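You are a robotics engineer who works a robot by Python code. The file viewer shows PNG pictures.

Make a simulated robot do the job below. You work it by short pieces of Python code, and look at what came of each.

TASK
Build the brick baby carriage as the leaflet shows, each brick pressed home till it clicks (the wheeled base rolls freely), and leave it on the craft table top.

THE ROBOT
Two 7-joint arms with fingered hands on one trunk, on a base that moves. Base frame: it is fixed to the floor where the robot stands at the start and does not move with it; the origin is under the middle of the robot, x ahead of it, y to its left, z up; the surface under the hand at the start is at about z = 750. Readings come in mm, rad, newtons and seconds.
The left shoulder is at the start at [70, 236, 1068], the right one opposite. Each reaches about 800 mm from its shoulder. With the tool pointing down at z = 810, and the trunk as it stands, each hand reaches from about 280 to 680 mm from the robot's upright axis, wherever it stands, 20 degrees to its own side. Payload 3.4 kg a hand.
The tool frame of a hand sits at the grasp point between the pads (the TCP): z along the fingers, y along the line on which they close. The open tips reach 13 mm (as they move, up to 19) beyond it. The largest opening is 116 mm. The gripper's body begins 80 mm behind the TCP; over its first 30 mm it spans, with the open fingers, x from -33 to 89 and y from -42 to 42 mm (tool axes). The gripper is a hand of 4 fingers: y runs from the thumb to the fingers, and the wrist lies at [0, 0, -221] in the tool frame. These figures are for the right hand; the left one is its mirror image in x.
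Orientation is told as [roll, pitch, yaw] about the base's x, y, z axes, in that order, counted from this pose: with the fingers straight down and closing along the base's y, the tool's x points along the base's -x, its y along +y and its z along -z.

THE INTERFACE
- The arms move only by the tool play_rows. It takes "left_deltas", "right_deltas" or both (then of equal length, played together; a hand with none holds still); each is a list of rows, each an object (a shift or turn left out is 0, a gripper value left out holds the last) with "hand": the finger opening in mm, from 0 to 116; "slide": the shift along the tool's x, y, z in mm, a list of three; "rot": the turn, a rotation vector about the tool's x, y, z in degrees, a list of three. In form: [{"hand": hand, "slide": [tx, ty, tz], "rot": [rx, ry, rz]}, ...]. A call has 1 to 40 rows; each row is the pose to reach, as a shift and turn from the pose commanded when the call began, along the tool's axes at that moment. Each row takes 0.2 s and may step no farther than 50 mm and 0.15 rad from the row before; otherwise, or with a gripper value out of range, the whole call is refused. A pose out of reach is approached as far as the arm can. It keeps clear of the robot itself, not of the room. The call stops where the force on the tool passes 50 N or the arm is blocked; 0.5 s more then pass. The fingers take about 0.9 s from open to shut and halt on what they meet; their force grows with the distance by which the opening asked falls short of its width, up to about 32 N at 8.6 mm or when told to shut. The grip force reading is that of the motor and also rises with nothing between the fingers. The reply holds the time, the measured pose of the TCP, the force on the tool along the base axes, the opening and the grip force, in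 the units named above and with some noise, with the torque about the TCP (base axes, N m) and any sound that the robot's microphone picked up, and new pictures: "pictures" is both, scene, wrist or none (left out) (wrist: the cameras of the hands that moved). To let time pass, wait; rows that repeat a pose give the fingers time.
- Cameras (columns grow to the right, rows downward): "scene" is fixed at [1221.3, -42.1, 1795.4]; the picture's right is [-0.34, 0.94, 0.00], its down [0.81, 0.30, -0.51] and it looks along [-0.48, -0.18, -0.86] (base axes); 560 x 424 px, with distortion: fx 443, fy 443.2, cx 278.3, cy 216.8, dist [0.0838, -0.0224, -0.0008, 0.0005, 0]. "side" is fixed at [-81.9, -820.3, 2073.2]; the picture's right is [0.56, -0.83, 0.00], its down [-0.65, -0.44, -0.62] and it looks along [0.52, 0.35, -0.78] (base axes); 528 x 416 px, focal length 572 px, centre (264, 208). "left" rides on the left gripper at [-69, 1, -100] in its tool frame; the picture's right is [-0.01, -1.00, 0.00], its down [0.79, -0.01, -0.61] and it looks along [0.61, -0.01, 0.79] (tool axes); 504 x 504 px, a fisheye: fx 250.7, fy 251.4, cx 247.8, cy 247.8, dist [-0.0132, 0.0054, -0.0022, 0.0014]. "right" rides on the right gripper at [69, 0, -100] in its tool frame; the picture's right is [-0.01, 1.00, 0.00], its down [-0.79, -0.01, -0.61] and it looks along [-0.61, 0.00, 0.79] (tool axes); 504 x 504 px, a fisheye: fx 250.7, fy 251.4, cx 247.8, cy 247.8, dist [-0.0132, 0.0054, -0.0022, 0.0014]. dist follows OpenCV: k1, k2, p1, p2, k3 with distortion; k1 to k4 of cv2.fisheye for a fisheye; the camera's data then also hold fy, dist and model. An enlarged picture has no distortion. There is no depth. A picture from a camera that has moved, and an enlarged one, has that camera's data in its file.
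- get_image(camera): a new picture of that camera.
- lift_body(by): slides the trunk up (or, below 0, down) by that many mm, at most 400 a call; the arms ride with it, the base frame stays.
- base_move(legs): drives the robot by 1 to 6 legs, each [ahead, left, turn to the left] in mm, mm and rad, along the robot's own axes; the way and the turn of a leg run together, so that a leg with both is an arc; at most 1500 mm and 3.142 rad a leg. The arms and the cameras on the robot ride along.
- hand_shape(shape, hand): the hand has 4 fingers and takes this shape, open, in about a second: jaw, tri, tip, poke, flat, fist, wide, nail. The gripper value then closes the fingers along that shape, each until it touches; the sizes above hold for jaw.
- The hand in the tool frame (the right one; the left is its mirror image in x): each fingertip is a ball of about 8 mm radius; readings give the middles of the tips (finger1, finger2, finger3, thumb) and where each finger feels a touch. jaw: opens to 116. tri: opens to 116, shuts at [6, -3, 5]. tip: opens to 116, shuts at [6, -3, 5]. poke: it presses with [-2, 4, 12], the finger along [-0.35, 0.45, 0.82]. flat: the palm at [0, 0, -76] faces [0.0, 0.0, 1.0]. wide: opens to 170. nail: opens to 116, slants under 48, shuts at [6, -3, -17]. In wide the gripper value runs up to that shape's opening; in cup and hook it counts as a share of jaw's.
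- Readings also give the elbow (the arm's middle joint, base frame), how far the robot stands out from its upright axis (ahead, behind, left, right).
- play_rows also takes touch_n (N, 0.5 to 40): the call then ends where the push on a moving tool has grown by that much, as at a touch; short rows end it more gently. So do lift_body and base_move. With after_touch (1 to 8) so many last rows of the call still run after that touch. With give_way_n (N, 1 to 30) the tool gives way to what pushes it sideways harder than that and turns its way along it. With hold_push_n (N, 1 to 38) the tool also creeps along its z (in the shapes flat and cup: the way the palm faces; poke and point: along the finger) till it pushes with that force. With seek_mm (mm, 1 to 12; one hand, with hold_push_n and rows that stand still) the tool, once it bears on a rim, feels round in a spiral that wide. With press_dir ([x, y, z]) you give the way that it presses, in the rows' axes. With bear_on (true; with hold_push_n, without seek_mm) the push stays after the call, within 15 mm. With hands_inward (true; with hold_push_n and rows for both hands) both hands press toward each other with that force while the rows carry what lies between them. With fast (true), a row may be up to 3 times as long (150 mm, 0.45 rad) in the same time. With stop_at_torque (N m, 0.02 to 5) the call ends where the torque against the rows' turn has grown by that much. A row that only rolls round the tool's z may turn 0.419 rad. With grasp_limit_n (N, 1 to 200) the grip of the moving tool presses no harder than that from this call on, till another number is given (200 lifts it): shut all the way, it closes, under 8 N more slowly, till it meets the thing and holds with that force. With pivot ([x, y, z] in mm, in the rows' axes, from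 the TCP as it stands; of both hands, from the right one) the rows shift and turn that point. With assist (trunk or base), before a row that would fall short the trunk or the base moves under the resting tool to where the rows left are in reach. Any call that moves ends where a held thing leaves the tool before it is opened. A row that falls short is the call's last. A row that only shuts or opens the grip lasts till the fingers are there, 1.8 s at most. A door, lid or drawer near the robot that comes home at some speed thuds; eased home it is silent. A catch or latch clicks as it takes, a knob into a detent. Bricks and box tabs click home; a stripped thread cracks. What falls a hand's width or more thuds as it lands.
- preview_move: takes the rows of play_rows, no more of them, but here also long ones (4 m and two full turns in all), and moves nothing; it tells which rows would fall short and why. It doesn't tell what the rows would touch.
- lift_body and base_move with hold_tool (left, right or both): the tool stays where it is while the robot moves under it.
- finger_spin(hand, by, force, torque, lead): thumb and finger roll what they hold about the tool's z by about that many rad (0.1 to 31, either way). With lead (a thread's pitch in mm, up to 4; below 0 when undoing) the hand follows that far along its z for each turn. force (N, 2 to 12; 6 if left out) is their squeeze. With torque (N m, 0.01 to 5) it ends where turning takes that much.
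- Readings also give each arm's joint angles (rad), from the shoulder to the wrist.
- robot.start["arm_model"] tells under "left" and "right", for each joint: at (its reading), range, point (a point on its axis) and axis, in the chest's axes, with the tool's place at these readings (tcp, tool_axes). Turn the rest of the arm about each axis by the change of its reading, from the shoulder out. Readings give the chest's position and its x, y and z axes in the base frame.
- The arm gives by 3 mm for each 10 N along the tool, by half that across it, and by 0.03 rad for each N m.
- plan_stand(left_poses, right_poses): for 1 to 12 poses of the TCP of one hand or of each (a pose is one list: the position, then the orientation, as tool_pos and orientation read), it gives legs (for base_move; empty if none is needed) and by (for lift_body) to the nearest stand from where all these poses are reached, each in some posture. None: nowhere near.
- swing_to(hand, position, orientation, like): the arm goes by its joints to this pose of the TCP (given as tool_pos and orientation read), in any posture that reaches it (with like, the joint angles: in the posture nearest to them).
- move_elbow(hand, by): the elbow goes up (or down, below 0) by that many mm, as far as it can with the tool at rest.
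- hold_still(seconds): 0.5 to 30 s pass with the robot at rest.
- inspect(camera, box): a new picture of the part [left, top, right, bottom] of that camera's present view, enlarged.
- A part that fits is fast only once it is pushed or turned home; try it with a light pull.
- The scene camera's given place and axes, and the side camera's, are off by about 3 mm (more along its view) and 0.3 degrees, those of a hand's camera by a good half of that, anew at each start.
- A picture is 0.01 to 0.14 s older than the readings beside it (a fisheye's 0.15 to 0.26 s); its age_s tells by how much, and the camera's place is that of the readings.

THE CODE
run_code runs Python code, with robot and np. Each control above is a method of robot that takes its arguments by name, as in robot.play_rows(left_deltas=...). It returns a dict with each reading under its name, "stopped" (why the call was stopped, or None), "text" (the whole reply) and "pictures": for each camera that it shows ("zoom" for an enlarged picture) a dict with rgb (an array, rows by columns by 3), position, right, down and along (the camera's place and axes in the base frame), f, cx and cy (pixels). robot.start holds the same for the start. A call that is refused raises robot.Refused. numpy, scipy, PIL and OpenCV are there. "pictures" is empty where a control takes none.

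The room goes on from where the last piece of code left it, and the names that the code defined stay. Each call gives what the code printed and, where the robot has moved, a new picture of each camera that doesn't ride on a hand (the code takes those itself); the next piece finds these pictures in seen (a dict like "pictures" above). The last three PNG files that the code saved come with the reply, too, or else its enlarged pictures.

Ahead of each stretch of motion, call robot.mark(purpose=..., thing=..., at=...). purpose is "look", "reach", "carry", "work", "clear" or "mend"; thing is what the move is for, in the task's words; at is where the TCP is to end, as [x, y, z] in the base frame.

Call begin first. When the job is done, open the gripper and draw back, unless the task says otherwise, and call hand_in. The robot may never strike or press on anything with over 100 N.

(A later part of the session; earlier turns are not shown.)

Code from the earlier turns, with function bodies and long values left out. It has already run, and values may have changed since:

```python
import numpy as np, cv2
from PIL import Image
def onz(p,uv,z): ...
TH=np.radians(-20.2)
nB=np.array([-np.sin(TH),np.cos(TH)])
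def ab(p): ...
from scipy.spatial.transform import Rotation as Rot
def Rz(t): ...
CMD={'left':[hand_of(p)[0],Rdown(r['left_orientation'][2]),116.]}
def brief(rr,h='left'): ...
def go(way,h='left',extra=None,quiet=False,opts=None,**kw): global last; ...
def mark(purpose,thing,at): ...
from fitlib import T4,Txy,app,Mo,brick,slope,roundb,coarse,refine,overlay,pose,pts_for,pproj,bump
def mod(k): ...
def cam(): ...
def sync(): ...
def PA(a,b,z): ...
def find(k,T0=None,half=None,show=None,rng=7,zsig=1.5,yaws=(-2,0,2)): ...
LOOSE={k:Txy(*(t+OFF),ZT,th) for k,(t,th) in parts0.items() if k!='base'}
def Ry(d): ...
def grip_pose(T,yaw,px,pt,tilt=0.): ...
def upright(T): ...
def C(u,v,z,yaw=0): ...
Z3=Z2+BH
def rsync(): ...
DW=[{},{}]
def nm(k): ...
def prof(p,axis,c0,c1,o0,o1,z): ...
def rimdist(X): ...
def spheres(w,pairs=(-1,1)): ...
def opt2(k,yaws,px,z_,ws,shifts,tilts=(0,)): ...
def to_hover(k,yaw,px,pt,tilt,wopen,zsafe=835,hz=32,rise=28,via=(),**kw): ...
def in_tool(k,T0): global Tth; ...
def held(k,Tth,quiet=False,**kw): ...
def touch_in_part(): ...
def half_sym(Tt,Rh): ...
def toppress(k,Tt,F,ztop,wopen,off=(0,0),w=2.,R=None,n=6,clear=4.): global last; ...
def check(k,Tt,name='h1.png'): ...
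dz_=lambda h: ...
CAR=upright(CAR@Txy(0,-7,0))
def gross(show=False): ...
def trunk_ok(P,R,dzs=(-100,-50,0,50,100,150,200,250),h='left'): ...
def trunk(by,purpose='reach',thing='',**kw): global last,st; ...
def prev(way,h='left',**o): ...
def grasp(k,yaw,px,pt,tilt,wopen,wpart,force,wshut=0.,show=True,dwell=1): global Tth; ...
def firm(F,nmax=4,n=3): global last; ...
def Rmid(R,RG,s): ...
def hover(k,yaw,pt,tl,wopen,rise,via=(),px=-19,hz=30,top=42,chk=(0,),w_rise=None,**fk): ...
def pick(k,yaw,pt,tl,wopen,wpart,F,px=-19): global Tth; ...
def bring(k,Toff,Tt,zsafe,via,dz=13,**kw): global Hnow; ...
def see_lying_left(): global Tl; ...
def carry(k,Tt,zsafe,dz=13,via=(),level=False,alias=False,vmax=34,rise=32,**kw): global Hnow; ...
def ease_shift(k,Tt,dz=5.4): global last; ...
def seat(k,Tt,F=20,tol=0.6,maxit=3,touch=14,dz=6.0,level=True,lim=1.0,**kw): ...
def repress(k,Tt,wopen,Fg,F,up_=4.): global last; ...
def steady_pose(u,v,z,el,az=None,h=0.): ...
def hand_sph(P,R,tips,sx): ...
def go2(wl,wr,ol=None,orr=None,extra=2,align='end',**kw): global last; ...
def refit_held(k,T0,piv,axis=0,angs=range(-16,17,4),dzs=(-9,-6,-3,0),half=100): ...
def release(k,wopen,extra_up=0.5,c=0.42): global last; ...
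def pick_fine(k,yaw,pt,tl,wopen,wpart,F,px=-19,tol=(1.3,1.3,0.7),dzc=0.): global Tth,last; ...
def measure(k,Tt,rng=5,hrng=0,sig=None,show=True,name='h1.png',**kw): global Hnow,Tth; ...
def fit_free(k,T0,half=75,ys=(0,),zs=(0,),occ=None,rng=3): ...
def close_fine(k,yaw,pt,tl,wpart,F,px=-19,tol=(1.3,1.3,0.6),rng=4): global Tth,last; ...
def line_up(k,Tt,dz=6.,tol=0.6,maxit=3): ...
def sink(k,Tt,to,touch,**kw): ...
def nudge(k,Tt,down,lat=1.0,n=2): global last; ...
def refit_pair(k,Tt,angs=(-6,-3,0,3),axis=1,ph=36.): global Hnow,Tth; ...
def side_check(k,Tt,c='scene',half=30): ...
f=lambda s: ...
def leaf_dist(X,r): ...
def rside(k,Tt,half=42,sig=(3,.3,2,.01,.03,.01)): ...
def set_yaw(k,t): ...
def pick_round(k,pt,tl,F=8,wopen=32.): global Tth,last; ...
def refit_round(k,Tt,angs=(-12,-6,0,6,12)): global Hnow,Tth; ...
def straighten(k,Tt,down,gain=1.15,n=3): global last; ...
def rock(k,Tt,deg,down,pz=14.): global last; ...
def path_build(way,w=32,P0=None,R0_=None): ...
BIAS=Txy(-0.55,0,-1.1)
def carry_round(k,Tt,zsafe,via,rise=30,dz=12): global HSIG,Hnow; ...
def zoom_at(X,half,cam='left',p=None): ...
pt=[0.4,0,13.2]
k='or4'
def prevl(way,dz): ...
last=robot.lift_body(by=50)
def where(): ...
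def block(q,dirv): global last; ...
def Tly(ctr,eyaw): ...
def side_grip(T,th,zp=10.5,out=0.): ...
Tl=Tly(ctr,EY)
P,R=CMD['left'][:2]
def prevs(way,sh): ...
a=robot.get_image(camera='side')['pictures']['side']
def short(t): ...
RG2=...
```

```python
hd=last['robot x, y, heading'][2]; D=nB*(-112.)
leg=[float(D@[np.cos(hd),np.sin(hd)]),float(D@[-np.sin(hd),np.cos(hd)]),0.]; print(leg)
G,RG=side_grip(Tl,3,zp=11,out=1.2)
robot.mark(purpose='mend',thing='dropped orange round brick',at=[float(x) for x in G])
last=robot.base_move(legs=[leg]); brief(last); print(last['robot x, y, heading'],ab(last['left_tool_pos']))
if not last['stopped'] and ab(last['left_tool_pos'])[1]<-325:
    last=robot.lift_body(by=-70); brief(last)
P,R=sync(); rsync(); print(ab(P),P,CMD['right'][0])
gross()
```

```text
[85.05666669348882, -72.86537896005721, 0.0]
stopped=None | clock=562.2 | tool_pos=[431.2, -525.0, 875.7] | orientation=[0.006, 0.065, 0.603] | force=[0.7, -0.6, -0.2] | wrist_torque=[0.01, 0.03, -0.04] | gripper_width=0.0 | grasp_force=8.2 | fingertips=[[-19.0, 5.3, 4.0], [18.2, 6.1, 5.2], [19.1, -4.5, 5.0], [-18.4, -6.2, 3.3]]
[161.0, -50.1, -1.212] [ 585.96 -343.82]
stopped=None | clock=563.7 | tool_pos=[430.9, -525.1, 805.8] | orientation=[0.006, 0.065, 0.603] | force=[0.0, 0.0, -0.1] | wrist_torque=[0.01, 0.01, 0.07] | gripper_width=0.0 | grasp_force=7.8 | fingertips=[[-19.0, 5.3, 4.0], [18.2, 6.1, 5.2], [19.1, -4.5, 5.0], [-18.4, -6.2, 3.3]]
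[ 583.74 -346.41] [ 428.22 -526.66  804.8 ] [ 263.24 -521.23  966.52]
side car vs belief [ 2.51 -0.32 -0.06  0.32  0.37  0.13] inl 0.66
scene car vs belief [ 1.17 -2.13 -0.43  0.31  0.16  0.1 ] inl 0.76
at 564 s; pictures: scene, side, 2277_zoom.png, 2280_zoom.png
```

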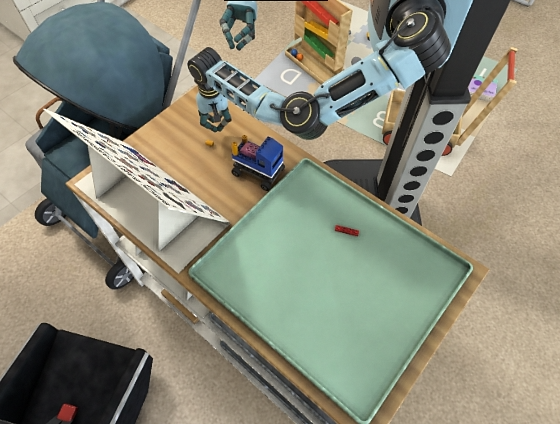

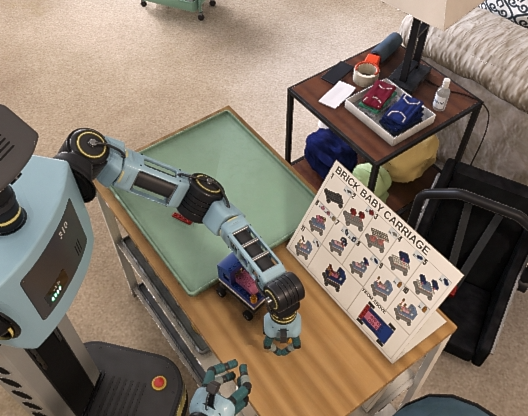

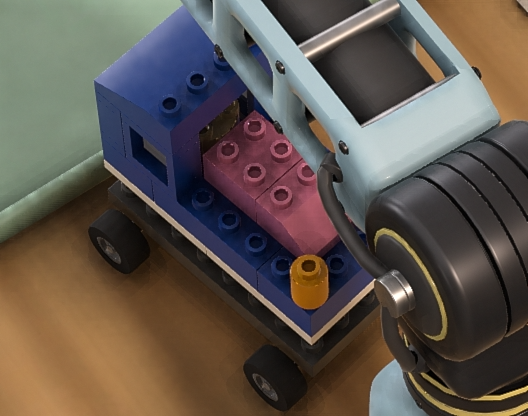

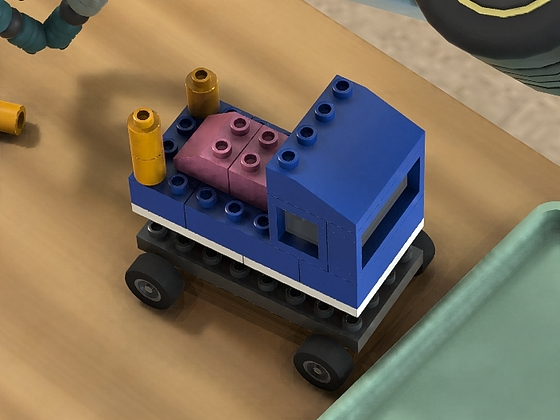

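```python
print(last['left_elbow'])
G,RG=side_grip(Tl,3,zp=11,out=1.2)
way=[(G+[0,0,28],RG,31.)]; t=prev(way); print(t, np.degrees(Rot.from_matrix(R.T@RG).as_rotvec()))
def see_ly(T0,half=46,rng=6):
    z=zoom_at(app(T0,mod(k).X[::5]),half)
    T1=coarse([z],mod(k),T0,rng=rng,zs=(-3,-1.5,0,1.5,3),yaws=(-4,-2,0,2,4)); T2,inf=refine([z],mod(k),T1,Tp=T0,sig6=(9,9,3,.005,.005,.2))
    az=np.degrees(np.arctan2(T2[1,2],T2[0,2])-TH); c=app(T2,[0,0,9.6]); print('inl',inf['inl'],'centre',ab(c),c[2],'az',az,'sd',inf['sd'][:3]); return Tly(c,az),z
if t.startswith('every'):
    robot.mark(purpose='mend',thing='dropped orange round brick',at=[float(x) for x in G])
    go(way,extra=DW); P,R=sync()
    Tl,z=see_ly(Tl); Image.fromarray(np.hstack([overlay(z,[(mod(k),Tl)],s=1),cam()['rgb']])).save('h1.png'); print(last['left_elbow'])
```

```text
[534.2, -226.2, 1045.0]
every row is in reach [ -0.69  -4.7  120.87]
stopped=None | clock=568.2 | tool_pos=[475.7, -553.3, 792.1] | orientation=[0.003, -0.055, -1.503] | force=[-0.6, 0.3, -0.3] | wrist_torque=[0.01, -0.02, 0.01] | gripper_width=30.0 | grasp_force=0.0 | fingertips=[[-18.9, 24.0, 4.9], [19.0, 23.2, 4.8], [19.2, -24.2, 4.3], [-18.3, -23.2, 4.1]]
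   >> left_mean force: [0.05, -0.3, 0.16] / right_mean force: [0.04, -0.05, 0.17] / left joints allow a turn about the tool's z of: [1.745, -4.363]
   rows 19 cam-hand [ 475.92 -551.63  789.65] off cmd [ 2.28  2.9  -0.84] rot(deg) [ 0.03 -0.21  0.03] q [1.129, 0.274, -1.356, 0.927, -1.986, 1.333, -1.211] chest z 1191.4
inl 0.83 centre [ 623.54 -335.2 ] 752.0885622352945 az -65.84581798892374 sd [0.09 0.32 0.54]
[531.8, -247.7, 1080.1]
at 568 s; pictures: scene, side, h1.png
```

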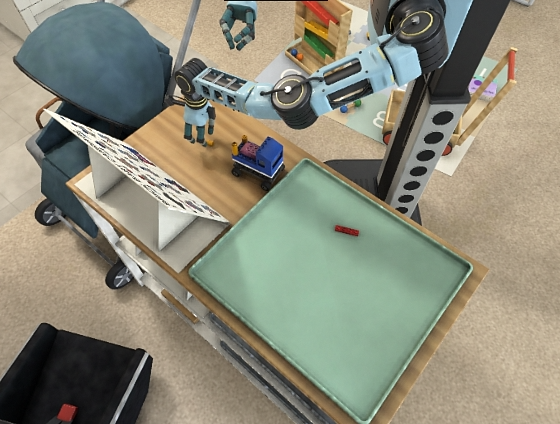

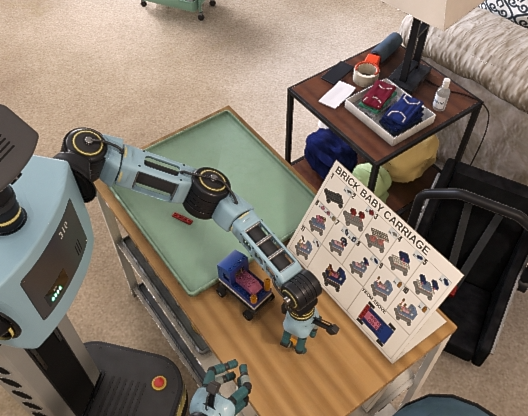

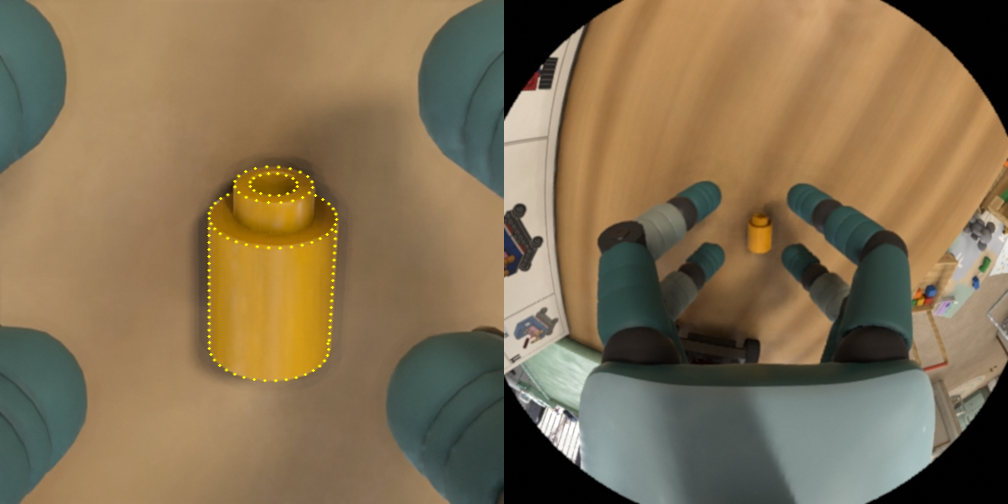

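```python
c=app(Tl,[0,0,9.6]); cp=np.array(z['position']); c2=cp+(c-cp)*(754-cp[2])/(c[2]-cp[2]); Tl=Tly(c2,-65.8); print(ab(c2))
G,RG=side_grip(Tl,3,zp=11,out=1.2)
go([(G+[0,0,14],RG,31.),(G+[0,0,6],RG,31.)],opts=dict(vmax=12,blend=4),extra=DW); P,R=sync()
Tl,z=see_ly(Tl,rng=4); G,RG=side_grip(Tl,3,zp=11,out=1.2); print('to go, part axes',Tl[:3,:3].T@(G-P),last['left_force'])
Image.fromarray(np.hstack([overlay(z,[(mod(k),Tl)],s=1),cam()['rgb']])).save('h1.png')
```

```text
[ 624.08 -336.23]
stopped=None | clock=569.5 | tool_pos=[472.9, -553.5, 768.9] | orientation=[0.004, -0.053, -1.503] | force=[-0.5, 0.0, 0.2] | wrist_torque=[-0.03, -0.04, -0.04] | gripper_width=30.0 | grasp_force=0.1 | fingertips=[[-18.9, 24.0, 4.9], [19.0, 23.2, 4.8], [19.2, -24.2, 4.3], [-18.3, -23.2, 4.1]]
   >> left_mean force: [-0.05, -0.03, -0.12] / right_mean force: [-0.13, -0.4, 0.12] / left joints allow a turn about the tool's z of: [1.745, -4.363]
   rows 5 cam-hand [ 471.45 -549.88  767.97] off cmd [0.45 1.23 0.78] rot(deg) [-0.05 -0.12 -0.07] q [1.101, 0.237, -1.37, 0.86, -1.995, 1.285, -1.229] chest z 1191.4
inl 0.86 centre [ 623.69 -335.53] 752.5687271146688 az -65.67391377106159 sd [0.09 0.32 0.47]
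to go, part axes [ 8.21 -0.56  0.39] [-0.5, 0.0, 0.2]
at 569 s; pictures: scene, side, h1.png
```

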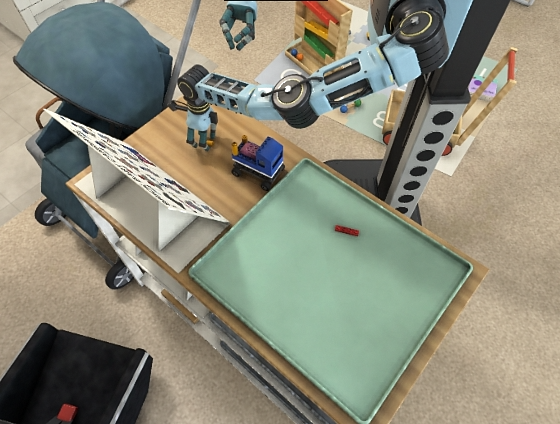

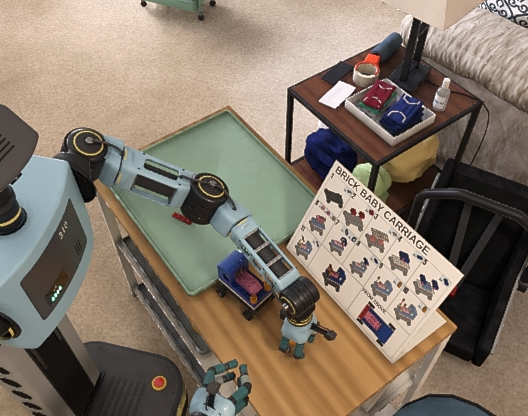

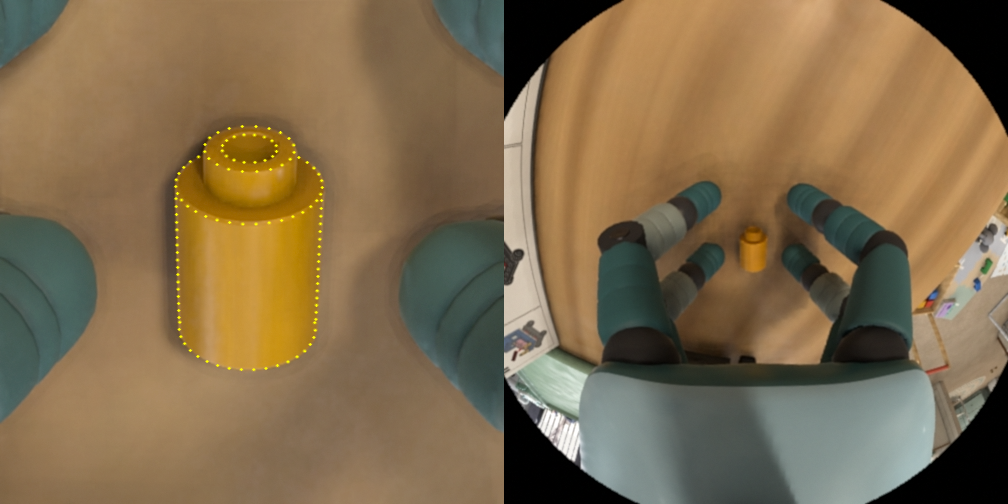

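```python
d=Tl[:3,:3]@np.array([0,-0.4,0.6])
go([(P+d+[0,0,-4],RG,None),(P+d+[0,0,-10.5],RG,None)],opts=dict(vmax=1.6,amax=.02,blend=0,ease=False),touch_n=3,extra=[{}]); P,R=sync()
Tl,z=see_ly(Tl,rng=3); Hn=T4(P,R); print('tips in part',app(np.linalg.inv(Tl)@Hn,np.array(last['left_fingertips'])).round(1).tolist(),last['left_force'],last.get('left_touch'))
Image.fromarray(np.hstack([overlay(z,[(mod(k),Tl)],s=1),cam()['rgb']])).save('h1.png')
```

```text
stopped=stopped in row 6 (left hand): the force on the tool changed by as much as was asked; the commanded pose now lies on the row's line, as far along as the tool got | clock=571.1 | tool_pos=[471.0, -552.6, 765.6] | orientation=[0.004, -0.053, -1.503] | force=[0.2, 0.6, 0.8] | wrist_torque=[0.01, 0.01, -0.01] | gripper_width=30.2 | grasp_force=0.2 | fingertips=[[-18.9, 24.0, 4.9], [19.0, 23.2, 4.8], [19.2, -24.2, 4.3], [-18.3, -23.2, 4.1]]
   >> left_touch: [-, -, [22.9, -25.5, 13.9], -] / left joints allow a turn about the tool's z of: [1.745, -4.363] / stopped in row 6 (left hand): the force on the tool changed by as much as was asked; the commanded pose now lies on the row's line, as far along as the tool got
   rows 8 cam-hand [ 469.96 -551.18  763.54] off cmd [-1.14 -0.67  6.07] rot(deg) [ 0.11 -0.21 -0.23] q [1.098, 0.223, -1.374, 0.836, -1.995, 1.276, -1.237] chest z 1191.3
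inl 0.88 centre [ 623.3  -335.96] 753.2618911508818 az -65.76754311188606 sd [0.09 0.33 0.45]
tips in part [[-6.4, 23.5, 49.5], [-4.6, 22.8, 11.6], [-4.9, -24.6, 11.3], [-7.0, -23.7, 48.7]] [0.2, 0.6, 0.8] [None, None, [22.9, -25.5, 13.9], None]
at 571 s; pictures: scene, side, h1.png
```

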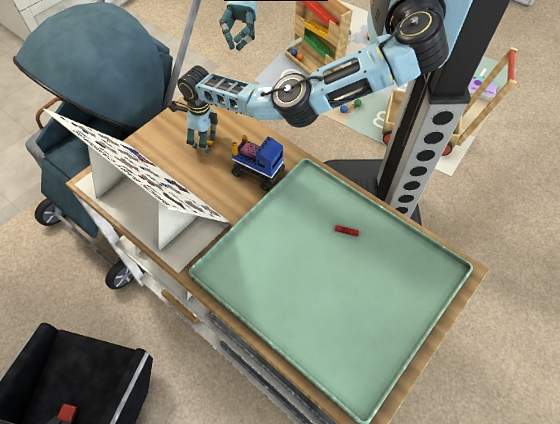

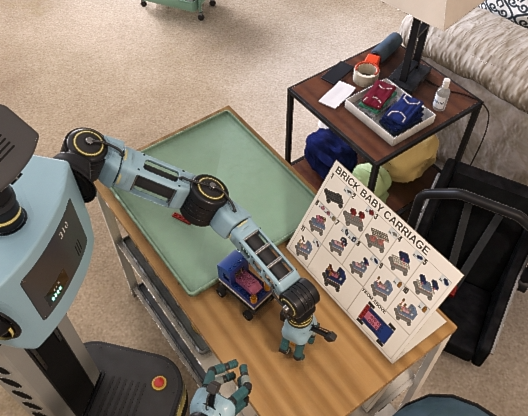

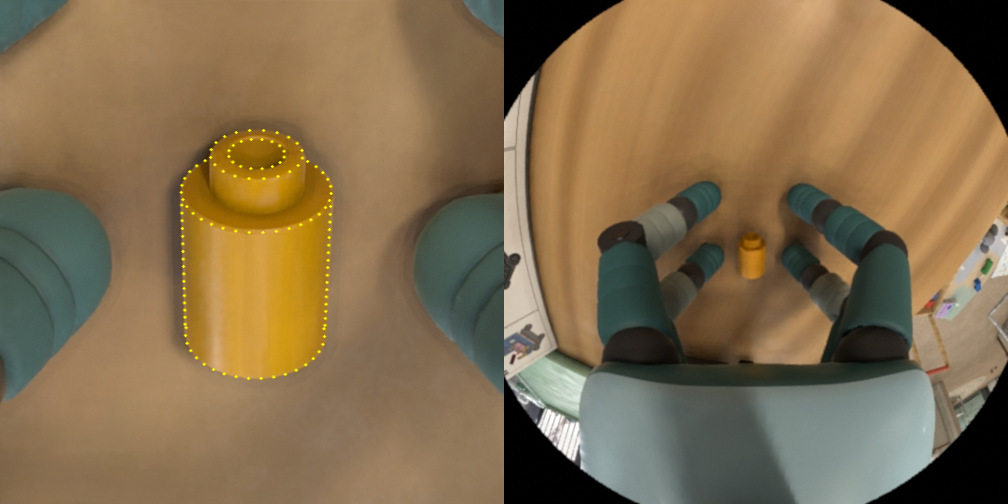

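```python
d=Tl[:3,:3]@np.array([1.8,0,1.6]); sl=[float(v) for v in R.T@d]
last=robot.play_rows(left_deltas=[dict(slide=sl,hand=20.),dict(slide=sl,hand=0.)],grasp_limit_n=6); CMD['left'][2]=0.; brief(last)
firm(6,n=3,nmax=5); P,R=sync(); brief(last)
Tl,z=see_ly(Tl,rng=3); Hn=T4(P,R); print('tips in part',app(np.linalg.inv(Tl)@Hn,np.array(last['left_fingertips'])).round(1).tolist(),last['left_force'],last.get('left_touch'))
Image.fromarray(np.hstack([overlay(z,[(mod(k),Tl)],s=1),cam()['rgb']])).save('h1.png')
```

```text
stopped=None | clock=572.9 | tool_pos=[470.3, -555.0, 764.8] | orientation=[0.004, -0.053, -1.503] | force=[-0.3, 0.1, 2.8] | wrist_torque=[0.04, 0.01, -0.01] | gripper_width=4.4 | grasp_force=5.8 | fingertips=[[-19.1, 5.3, 4.0], [19.2, 12.5, 4.5], [19.0, -14.3, 5.0], [-18.2, -7.0, 4.0]]
   >> left_touch: [-, [19.6, 8.8, 7.2], [20.0, -9.0, 6.8], -] / left joints allow a turn about the tool's z of: [1.745, -4.363]
grip 5.8 4.4 [[-19.1, 5.3, 4.0], [19.2, 12.5, 4.5], [19.0, -14.3, 5.0], [-18.2, -7.0, 4.0]] 572.9
stopped=None | clock=572.9 | tool_pos=[470.3, -555.0, 764.8] | orientation=[0.004, -0.053, -1.503] | force=[-0.3, 0.1, 2.8] | wrist_torque=[0.04, 0.01, -0.01] | gripper_width=4.4 | grasp_force=5.8 | fingertips=[[-19.1, 5.3, 4.0], [19.2, 12.5, 4.5], [19.0, -14.3, 5.0], [-18.2, -7.0, 4.0]]
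   >> left_touch: [-, [19.6, 8.8, 7.2], [20.0, -9.0, 6.8], -] / left joints allow a turn about the tool's z of: [1.745, -4.363]
inl 0.72 centre [ 621.75 -336.17] 752.5506714951131 az -65.97386581726143 sd [0.1  0.34 0.47]
tips in part [[-8.0, 6.2, 51.3], [-5.5, 13.3, 13.1], [-5.0, -13.5, 13.3], [-7.9, -6.1, 50.4]] [-0.3, 0.1, 2.8] [None, [19.6, 8.8, 7.2], [20.0, -9.0, 6.8], None]
at 573 s; pictures: scene, side, h1.png
```

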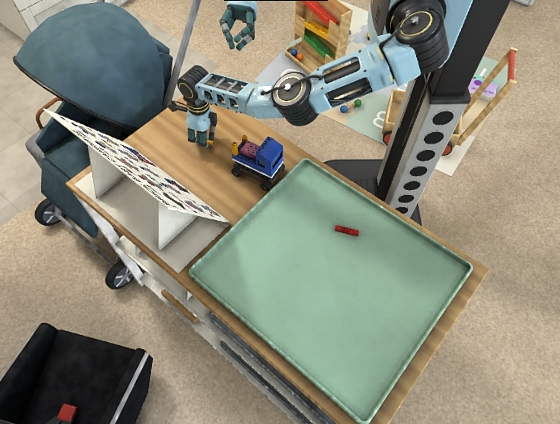

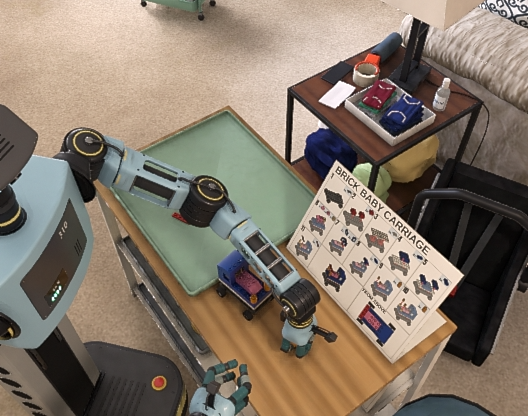

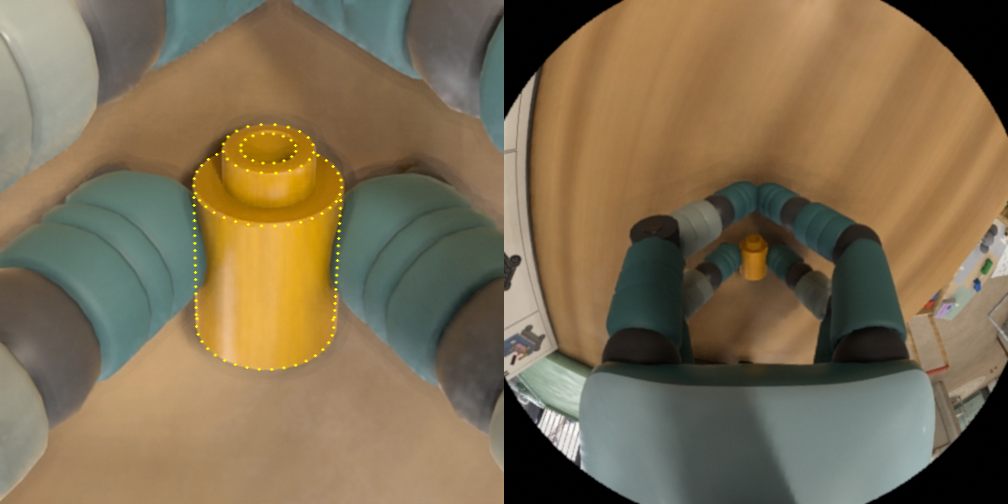

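```python
Hn=T4(P,R); pin=np.array([19.2,-0.9,5.]); p0=app(Hn,pin); print('pinch',ab(p0),p0[2])
def pose_s(az,tilt,pp):
    _,R_=side_grip(T4(np.zeros(3),Rz(TH+np.radians(az))@Ry(tilt)),3); return (pp-R_@pin,R_,None)
pE=PA(622,-336,p0[2]); 
way=[(P+[0,0,10],R,None)]+[pose_s(az,ti,pE+[0,0,h_]) for az,ti,h_ in ((-56,80,19),(-38,60,22),(-25,38,22),(-19,22,19),(-18,14,13))]
t=prev(way,vmax=14,blend=4,amax=.12); print(t)
if t.startswith('every'):
    robot.mark(purpose='mend',thing='orange round brick, to stand it up',at=[float(x) for x in way[-1][0]-[0,0,9]])
    rr=go(way,opts=dict(vmax=14,blend=4,amax=.12),extra=DW); print(last['left_elbow'])
    P,R=sync(); T0=T4(P,R)@np.linalg.inv(Hn)@Tl
    Tth,Tw,z=held(k,np.linalg.inv(Hn)@Tl,rng=2,sig=(2,2,2,.08,.08,.08)); print('tilt',np.degrees(np.arccos(Tw[2,2])),'base z',Tw[2,3],'pinch z',app(T4(P,R),pin)[2])
    Image.fromarray(np.hstack([overlay(z,[(mod(k),Tw)],s=1),cam()['rgb']])).save('h1.png')
```

```text
pinch [ 623.12 -339.41] 757.5643847497423
every row is in reach
stopped=None | clock=576.7 | tool_pos=[468.9, -529.9, 791.0] | orientation=[-0.007, -1.376, -0.653] | force=[-0.8, -0.6, -0.1] | wrist_torque=[0.0, 0.01, 0.01] | gripper_width=4.2 | grasp_force=6.1 | fingertips=[[-19.1, 5.3, 4.0], [19.2, 12.5, 4.5], [19.0, -14.3, 5.0], [-18.2, -7.0, 4.0]]
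   >> left_mean force: [0.3, -0.27, 0.0] / left_touch: [-, [17.9, 8.2, 5.9], [19.4, -8.6, 6.4], -] / right_mean force: [-0.34, 0.27, 0.15] / left joints allow a turn about the tool's z of: [4.014, -2.094]
   rows 17 cam-hand [ 469.82 -531.79  787.38] off cmd [ 2.52 -3.15 -2.99] rot(deg) [0.04 0.14 0.36] q [1.15, -0.051, -2.353, 1.107, -2.862, 1.669, 0.899] chest z 1191.6
[456.9, -271.2, 1064.5]
held change in part axes [ 0.13 -0.03 -0.09 -0.01 -0.7   0.  ] inl 0.79
tilt 13.34404867859639 base z 753.5230328958767 pinch z 767.5768472733421
at 577 s; pictures: scene, side, h1.png
```

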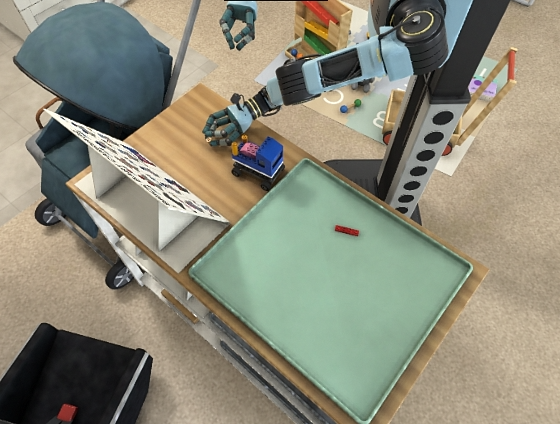

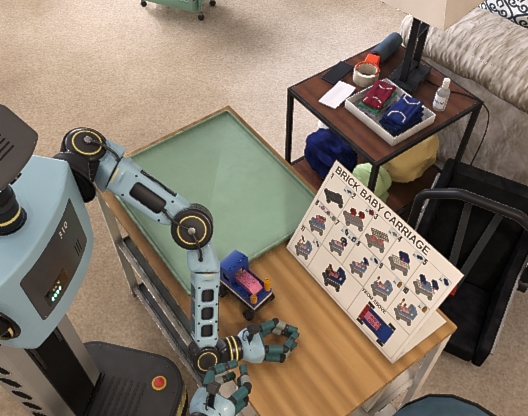

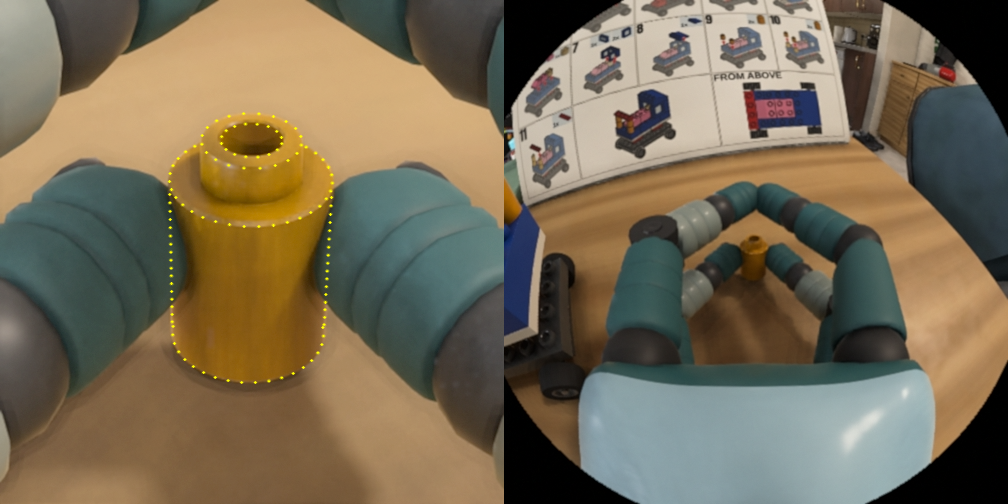

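```python
way=[(P+[0,0,-11],R,None)]; print(prev(way,vmax=1.5,ease=False))
rr=go(way,opts=dict(vmax=1.5,amax=.02,blend=0,ease=False),touch_n=2,extra=[{}]); P,R=sync()
Tth,Tw,z=held(k,Tth,rng=2,sig=(2,2,2,.08,.08,.08)); print('tilt',np.degrees(np.arccos(Tw[2,2])),'base z',Tw[2,3],'pinch z',app(T4(P,R),pin)[2])
s_=zoom_at(app(Tw,[[0,0,10]]),16,cam='scene')
Image.fromarray(np.hstack([overlay(z,[(mod(k),Tw)],s=1)[:424],s_['rgb']])).save('h1.png')
```

```text
every row is in reach
stopped=stopped in row 7 (left hand): the force on the tool changed by as much as was asked; the commanded pose now lies on the row's line, as far along as the tool got | clock=578.6 | tool_pos=[467.3, -531.3, 782.4] | orientation=[-0.003, -1.374, -0.656] | force=[0.3, -0.1, 1.0] | wrist_torque=[0.01, -0.01, -0.04] | gripper_width=4.2 | grasp_force=5.7 | fingertips=[[-19.1, 5.3, 4.0], [19.2, 12.5, 4.5], [19.0, -14.3, 5.0], [-18.2, -7.0, 4.0]]
   >> left_touch: [-, [19.0, 8.5, 6.0], [18.6, -7.9, 6.2], -] / left joints allow a turn about the tool's z of: [4.014, -2.094] / stopped in row 7 (left hand): the force on the tool changed by as much as was asked; the commanded pose now lies on the row's line, as far along as the tool got
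   rows 9 cam-hand [ 467.71 -532.12  781.03] off cmd [-2.11 -0.34  4.65] rot(deg) [ 0.05 -0.   -0.02] q [1.126, -0.065, -2.356, 1.066, -2.866, 1.651, 0.901] chest z 1191.6
held change in part axes [ 0.43 -0.14  0.67 -0.36 -4.27 -0.01] inl 0.81
tilt 9.111985356112138 base z 747.7268752454867 pinch z 761.2274258124597
Traceback (most recent call last):
  File "code259", line 5, in <module>
    Image.fromarray(np.hstack([overlay(z,[(mod(k),Tw)],s=1)[:424],s_['rgb']])).save('h1.png')
                    ~~~~~~~~~^^^^^^^^^^^^^^^^^^^^^^^^^^^^^^^^^^^^^^^^^^^^^^^^
ValueError: all the input array dimensions except for the concatenation axis must match exactly, but along dimension 0, the array at index 0 has size 424 and the array at index 1 has size 420
at 579 s; pictures: scene, side, 2324_zoom.png, 2326_zoom.png
```

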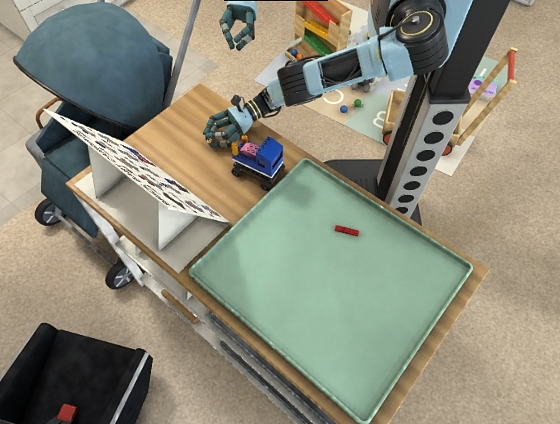

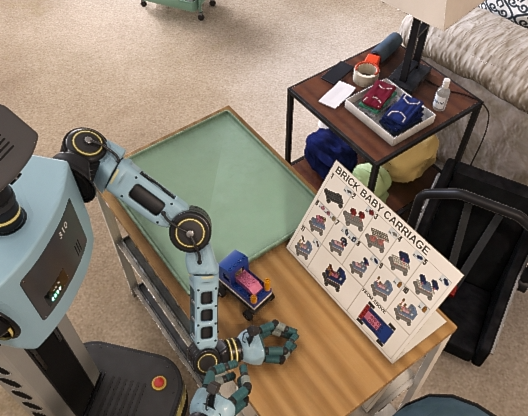

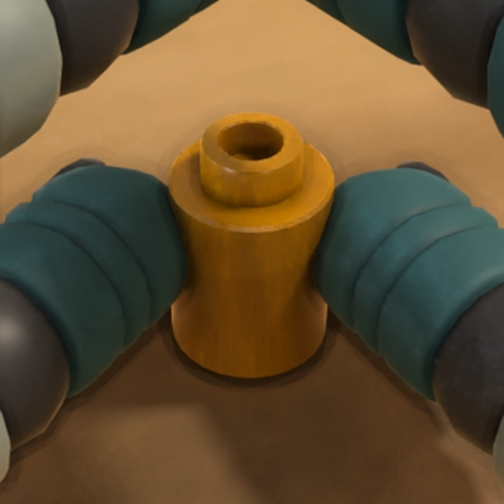

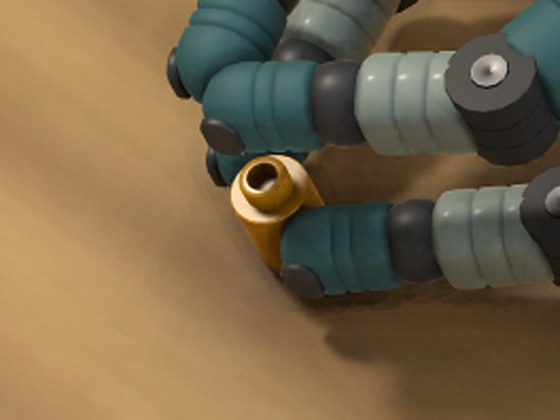

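```python
last=robot.play_rows(left_deltas=[dict(hand=24.),dict(hand=34.),{}]); CMD['left'][2]=34.; brief(last); P,R=sync()
T0=Txy(Tw[0,3],Tw[1,3],747.5,TH+np.radians(-18)); T,z=find(k,T0,rng=5); LOOSE[k]=upright(T); print(ab(T[:3,3]))
Image.fromarray(np.hstack([overlay(z,[(mod(k),T)],s=1),cam()['rgb']])).save('h1.png')
```

```text
stopped=None | clock=580.2 | tool_pos=[467.4, -531.3, 782.4] | orientation=[-0.004, -1.377, -0.657] | force=[-0.4, 0.2, 0.5] | wrist_torque=[0.0, 0.02, -0.02] | gripper_width=34.2 | grasp_force=0.0 | fingertips=[[-19.1, 25.2, 5.8], [18.9, 25.1, 5.1], [18.9, -25.5, 4.6], [-18.2, -24.9, 4.1]]
   >> left_mean force: [0.0, -0.06, 0.29] / right_mean force: [-0.2, 0.2, 0.15] / left joints allow a turn about the tool's z of: [4.014, -2.094]
or4 [ 468.47 -533.99  746.59    0.05   -0.03  -38.2 ] inl 0.94 sd [0.28 0.24 0.45] shift [-1.42  1.1  -0.91]
[ 624.04 -339.39]
at 580 s; pictures: scene, side, h1.png
```

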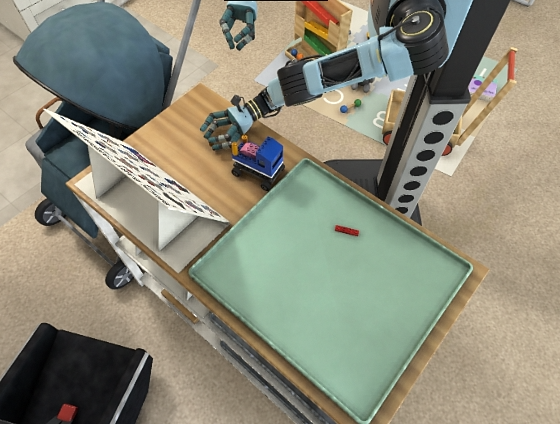

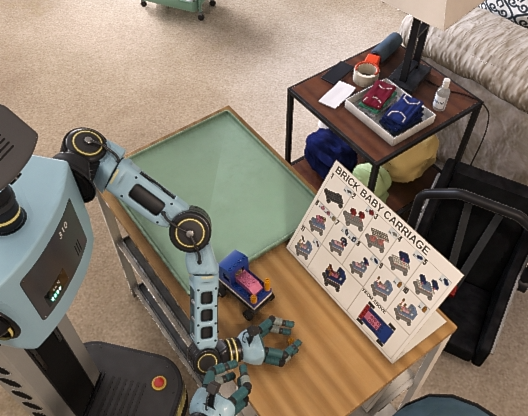

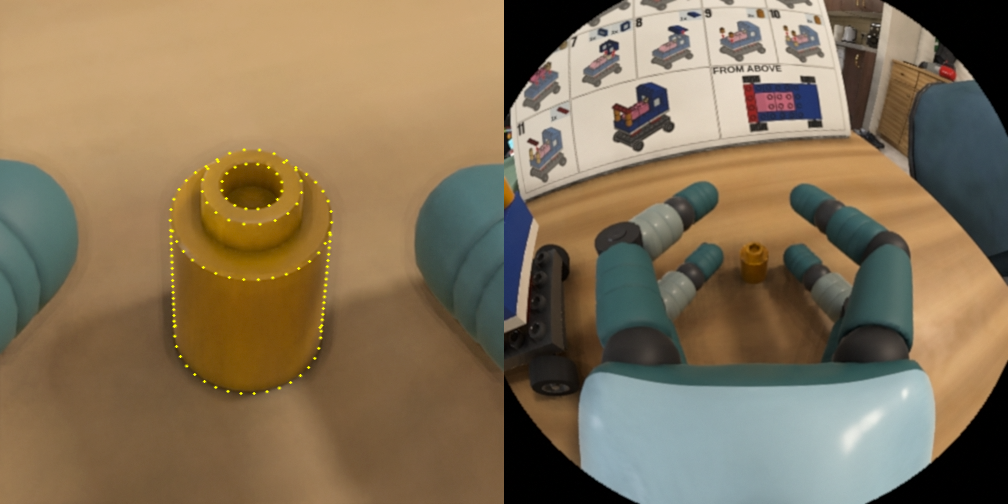

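```python
LOOSE[k]=Txy(*LOOSE[k][:2,3],747.3,0); set_yaw(k,56); pt=[0.2,0,11.5]
G,RG=grip_pose(LOOSE[k],0,-19,pt,3); pb_=LOOSE[k][:3,3]
w1=pose_s(-18,22,pb_+[0,0,38]); w2=pose_s(-12,58,pb_+[0,0,52])
way=[(P+[0,0,14],R,None),w1,w2,(G+[0,0,42],Rmid(w2[1],RG,.8),32.),(G+[0,0,30],RG,32.)]
t=prev(way,blend=8,vmax=25); print(t,path_build(way,w=34))
if t.startswith('every'):
    mark('reach',nm(k),G); go(way,opts=dict(blend=8,vmax=25),extra=DW); P,R=sync()
    T,z=find(k,LOOSE[k]); LOOSE[k]=upright(T); print(last['left_elbow'])
    Image.fromarray(np.hstack([overlay(z,[(mod(k),T)],s=1),cam()['rgb']])).save('h1.png')
```

```text
every row is in reach [36.2, 35.1, 36.3, 47.0, 62.9]
stopped=None | clock=584.4 | tool_pos=[454.2, -543.9, 796.2] | orientation=[-0.002, 0.055, 0.626] | force=[0.4, -0.1, 0.1] | wrist_torque=[-0.01, 0.02, 0.0] | gripper_width=32.4 | grasp_force=0.1 | fingertips=[[-20.0, 24.0, 4.2], [18.2, 23.5, 4.3], [18.9, -24.2, 5.0], [-18.0, -24.8, 4.7]]
   >> left_mean force: [-0.26, -0.8, -0.23] / right_mean force: [-0.02, -0.15, 0.13] / left joints allow a turn about the tool's z of: [3.84, -2.094]
   rows 20 cam-hand [ 451.48 -546.37  796.24] off cmd [-1.97 -1.55  1.45] rot(deg) [-0.23  0.01  0.02] q [1.213, 0.304, -1.531, 1.002, -1.799, 1.281, 0.984] chest z 1191.6
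or4 [ 465.6  -534.18  747.43   -0.02    0.12   35.8 ] inl 0.91 sd [0.19 0.14 0.52] shift [-2.87 -0.19  0.13]
[541.8, -249.2, 1098.8]
at 584 s; pictures: scene, side, h1.png
```

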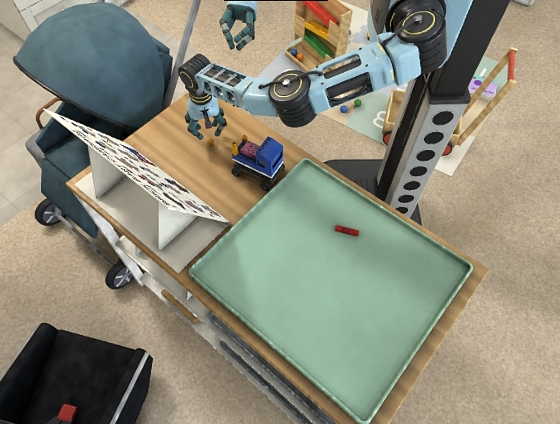

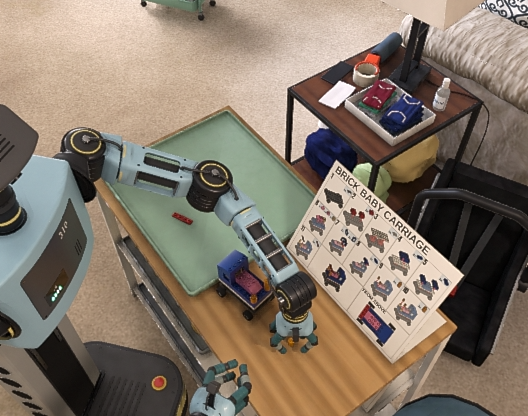

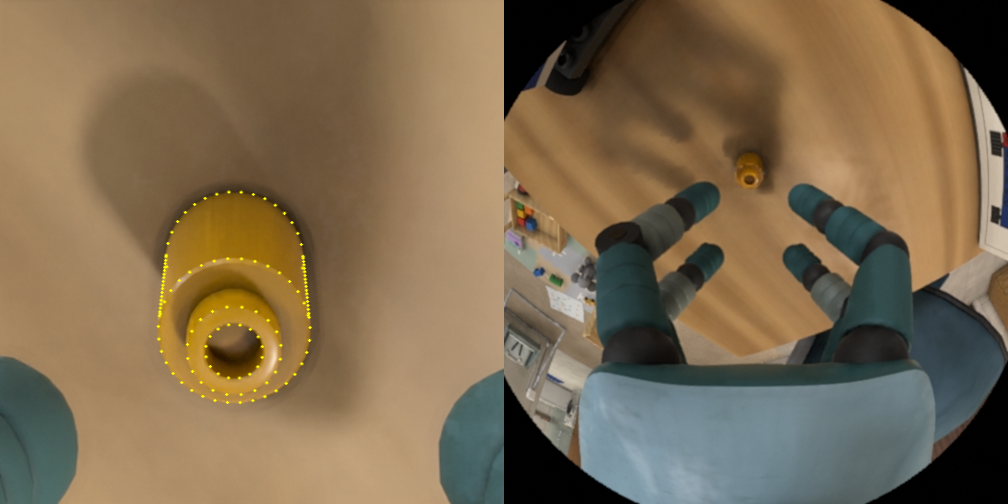

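```python
pt=[0.4,0,12.5]
ok=pick_round(k,pt,3); print(ok,last['left_force'])
```

```text
held change in part axes [-0.22 -0.7  -1.99 -0.03  0.07 -0.  ] inl 0.96
off [-0.98 -0.72 -1.52]
grip 8.3 8.7 [[-19.0, 13.0, 3.7], [19.0, 6.2, 3.9], [19.1, -3.9, 5.2], [-18.4, -14.0, 4.4]] 588.4
held change in part axes [-0.61 -0.35  1.67  1.09  0.39  0.01] inl 0.9
[ -17.62   -1.17   17.47 -179.27    2.4   179.99] [[2.0, 14.3, 13.5], [-36.0, 7.6, 15.0], [-36.2, -2.5, 13.8], [1.3, -12.7, 13.2]] [[0.3, 7.9, 13.3], None, None, [1.8, -6.6, 13.7]]
True [0.4, -0.5, 0.2]
at 588 s; pictures: scene, side, h0.png
```

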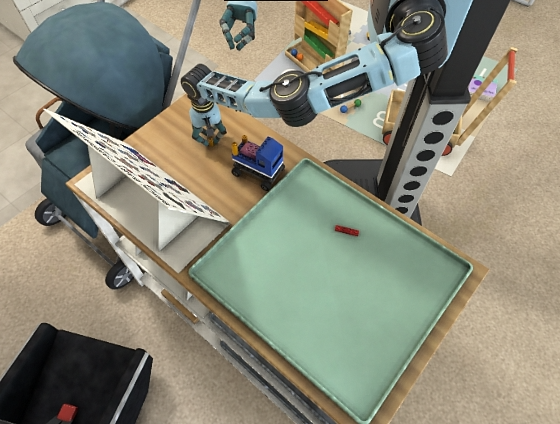

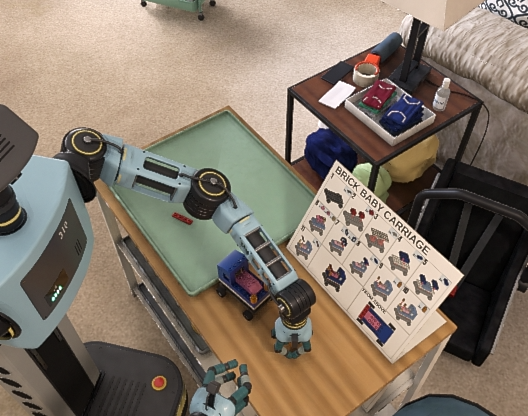

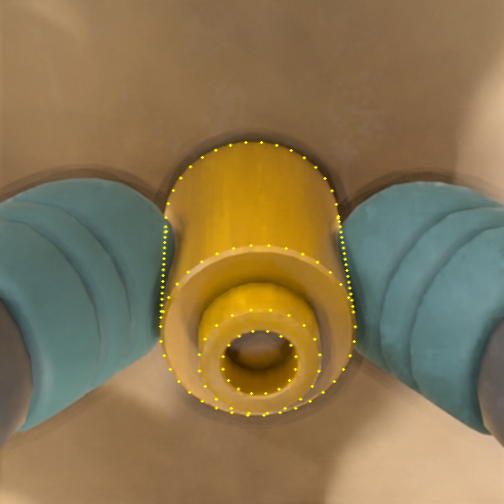

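```python
Tt=C(8,56,Z3+19.2,-45)@BIAS
E=carry_round(k,Tt,zsafe=866,via=[(PA(600,-300,872),.6)],rise=35,dz=13)
if E is not None: E=refit_round(k,Tt)
```

```text
[69.5, 42.3, 21.6, 14.5]
stopped=None | clock=590.7 | tool_pos=[465.9, -420.9, 872.0] | orientation=[-0.015, 0.036, 0.607] | force=[0.1, 0.4, -0.1] | wrist_torque=[0.04, 0.04, -0.01] | gripper_width=8.7 | grasp_force=8.0 | fingertips=[[-19.0, 13.0, 3.7], [18.7, 6.0, 4.8], [19.1, -3.9, 5.2], [-18.4, -14.0, 4.4]]
   >> left_mean force: [-0.13, 0.14, -0.05] / left_touch: [[-18.0, 6.9, 3.9], -, -, [-18.9, -8.0, 4.1]] / right_mean force: [-0.07, -0.17, -0.04] / left joints allow a turn about the tool's z of: [4.189, -1.745]
   rows 9 cam-hand [ 464.2  -422.86  869.84] off cmd [-0.28  0.4  -2.77] rot(deg) [-0.08  0.4  -0.29] q [1.306, 0.805, -1.546, 1.84, -1.801, 1.419, 1.297] chest z 1189.4
held change in part axes [-0.23 -0.06  0.07 -1.32 -0.28  0.01] inl 0.79
car [ 514.48 -364.28  746.58   -0.42   -0.16   79.8 ] moved [-1.09 -0.22 -0.68] inl [0.83] n 1627 sd [0.12 0.12 0.1 ]
ERR part vs place (x,y,z,rx,ry,rz) [-0.12  1.35 10.68 -1.27 -0.13 -0.08]
car [ 514.47 -364.35  746.58   -0.42   -0.12   79.81] moved [-0.07  0.01  0.  ] inl [0.84] n 1634 sd [0.12 0.12 0.1 ]
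inl 0.81 base [-0.04  1.26 10.81 -1.62 -0.1  -0.08] pinch point [ 1.77  2.22 23.92]
at 591 s; pictures: scene, side, h1.png
```

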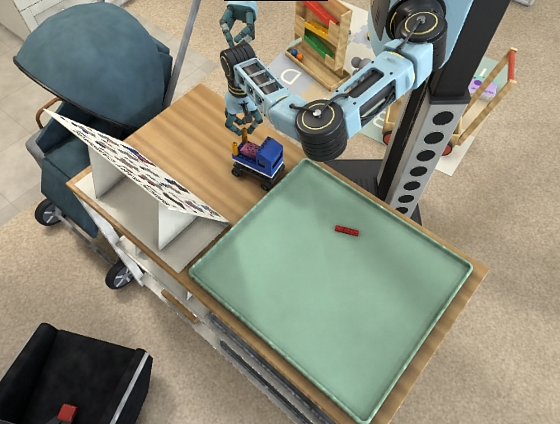

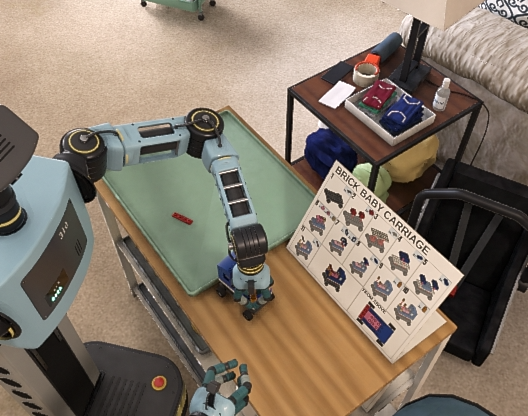

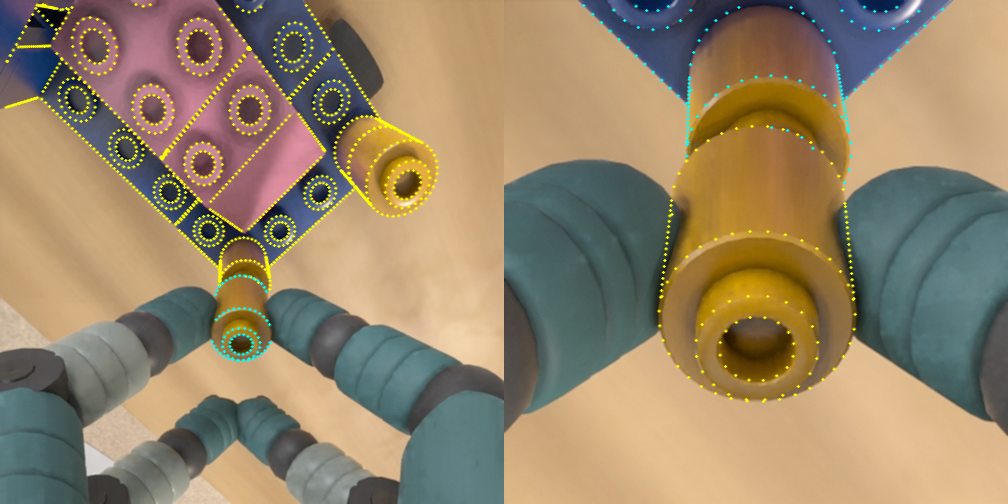

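```python
E=line_up(k,Tt,dz=6.5)
if np.hypot(*E[:2,3])<1.0:
    ck,E=sink(k,Tt,-2.5,7)
    E=refit_round(k,Tt)
```

```text
held change in part axes [ 0.   -0.    0.01 -0.   -0.02 -0.  ] inl 0.83
car [ 513.12 -363.03  746.1    -0.48   -0.23   79.87] moved [ 1.05  1.56 -0.47] inl [0.83] n 1631 sd [0.11 0.12 0.1 ]
ERR part vs place (x,y,z,rx,ry,rz) [ 0.44 -0.99  6.96 -0.45  0.1  -0.04]
held change in part axes [ 0.01 -0.1  -0.    0.43 -0.05 -0.  ] inl 0.83
car [ 512.22 -362.97  746.77   -0.39   -0.14   79.72] moved [-0.09  0.9   0.68] inl [0.84] n 1639 sd [0.11 0.12 0.1 ]
ERR part vs place (x,y,z,rx,ry,rz) [ 0.37 -0.22  6.33  0.49 -0.1   0.  ]
stopped=None | clock=593.9 | tool_pos=[467.0, -420.2, 860.3] | orientation=[0.013, 0.031, 0.608] | force=[-0.8, -0.1, 4.7] | wrist_torque=[0.04, -0.05, 0.0] | gripper_width=8.8 | grasp_force=7.7 | fingertips=[[-19.0, 13.0, 3.7], [18.7, 6.0, 4.8], [19.1, -3.9, 5.2], [-18.4, -14.0, 4.4]]
   >> left_touch: [[-18.0, 7.0, 3.8], -, -, [-17.5, -8.9, 3.9]] / left joints allow a turn about the tool's z of: [4.189, -1.745]
   rows 7 cam-hand [ 464.69 -420.39  859.73] off cmd [1.66 2.42 2.96] rot(deg) [ 0.14 -0.16  0.05] q [1.286, 0.789, -1.55, 1.794, -1.787, 1.408, 1.267] chest z 1189.5
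held change in part axes [-0.43 -0.17  0.09  0.18  0.25 -0.  ] inl 0.7
car [ 513.96 -360.39  746.5    -0.44   -0.19   79.83] moved [ 2.85 -1.25 -0.29] inl [0.84] n 1397 sd [0.12 0.12 0.1 ]
ERR part vs place (x,y,z,rx,ry,rz) [-0.42 -0.13  0.95  0.69  0.01 -0.07]
tips [[2.5, 14.5, 13.5], [-35.2, 7.5, 13.9], [-35.6, -2.4, 13.5], [1.9, -12.5, 12.6]] no click
car [ 513.95 -360.38  746.52   -0.43   -0.21   79.82] moved [0.01 0.01 0.02] inl [0.85] n 1535 sd [0.12 0.12 0.1 ]
inl 0.82 base [ 0.55  0.02  2.16  0.91 -0.19 -0.2 ] pinch point [ 1.81  0.74 13.98]
at 594 s; pictures: scene, side, h1.png
```

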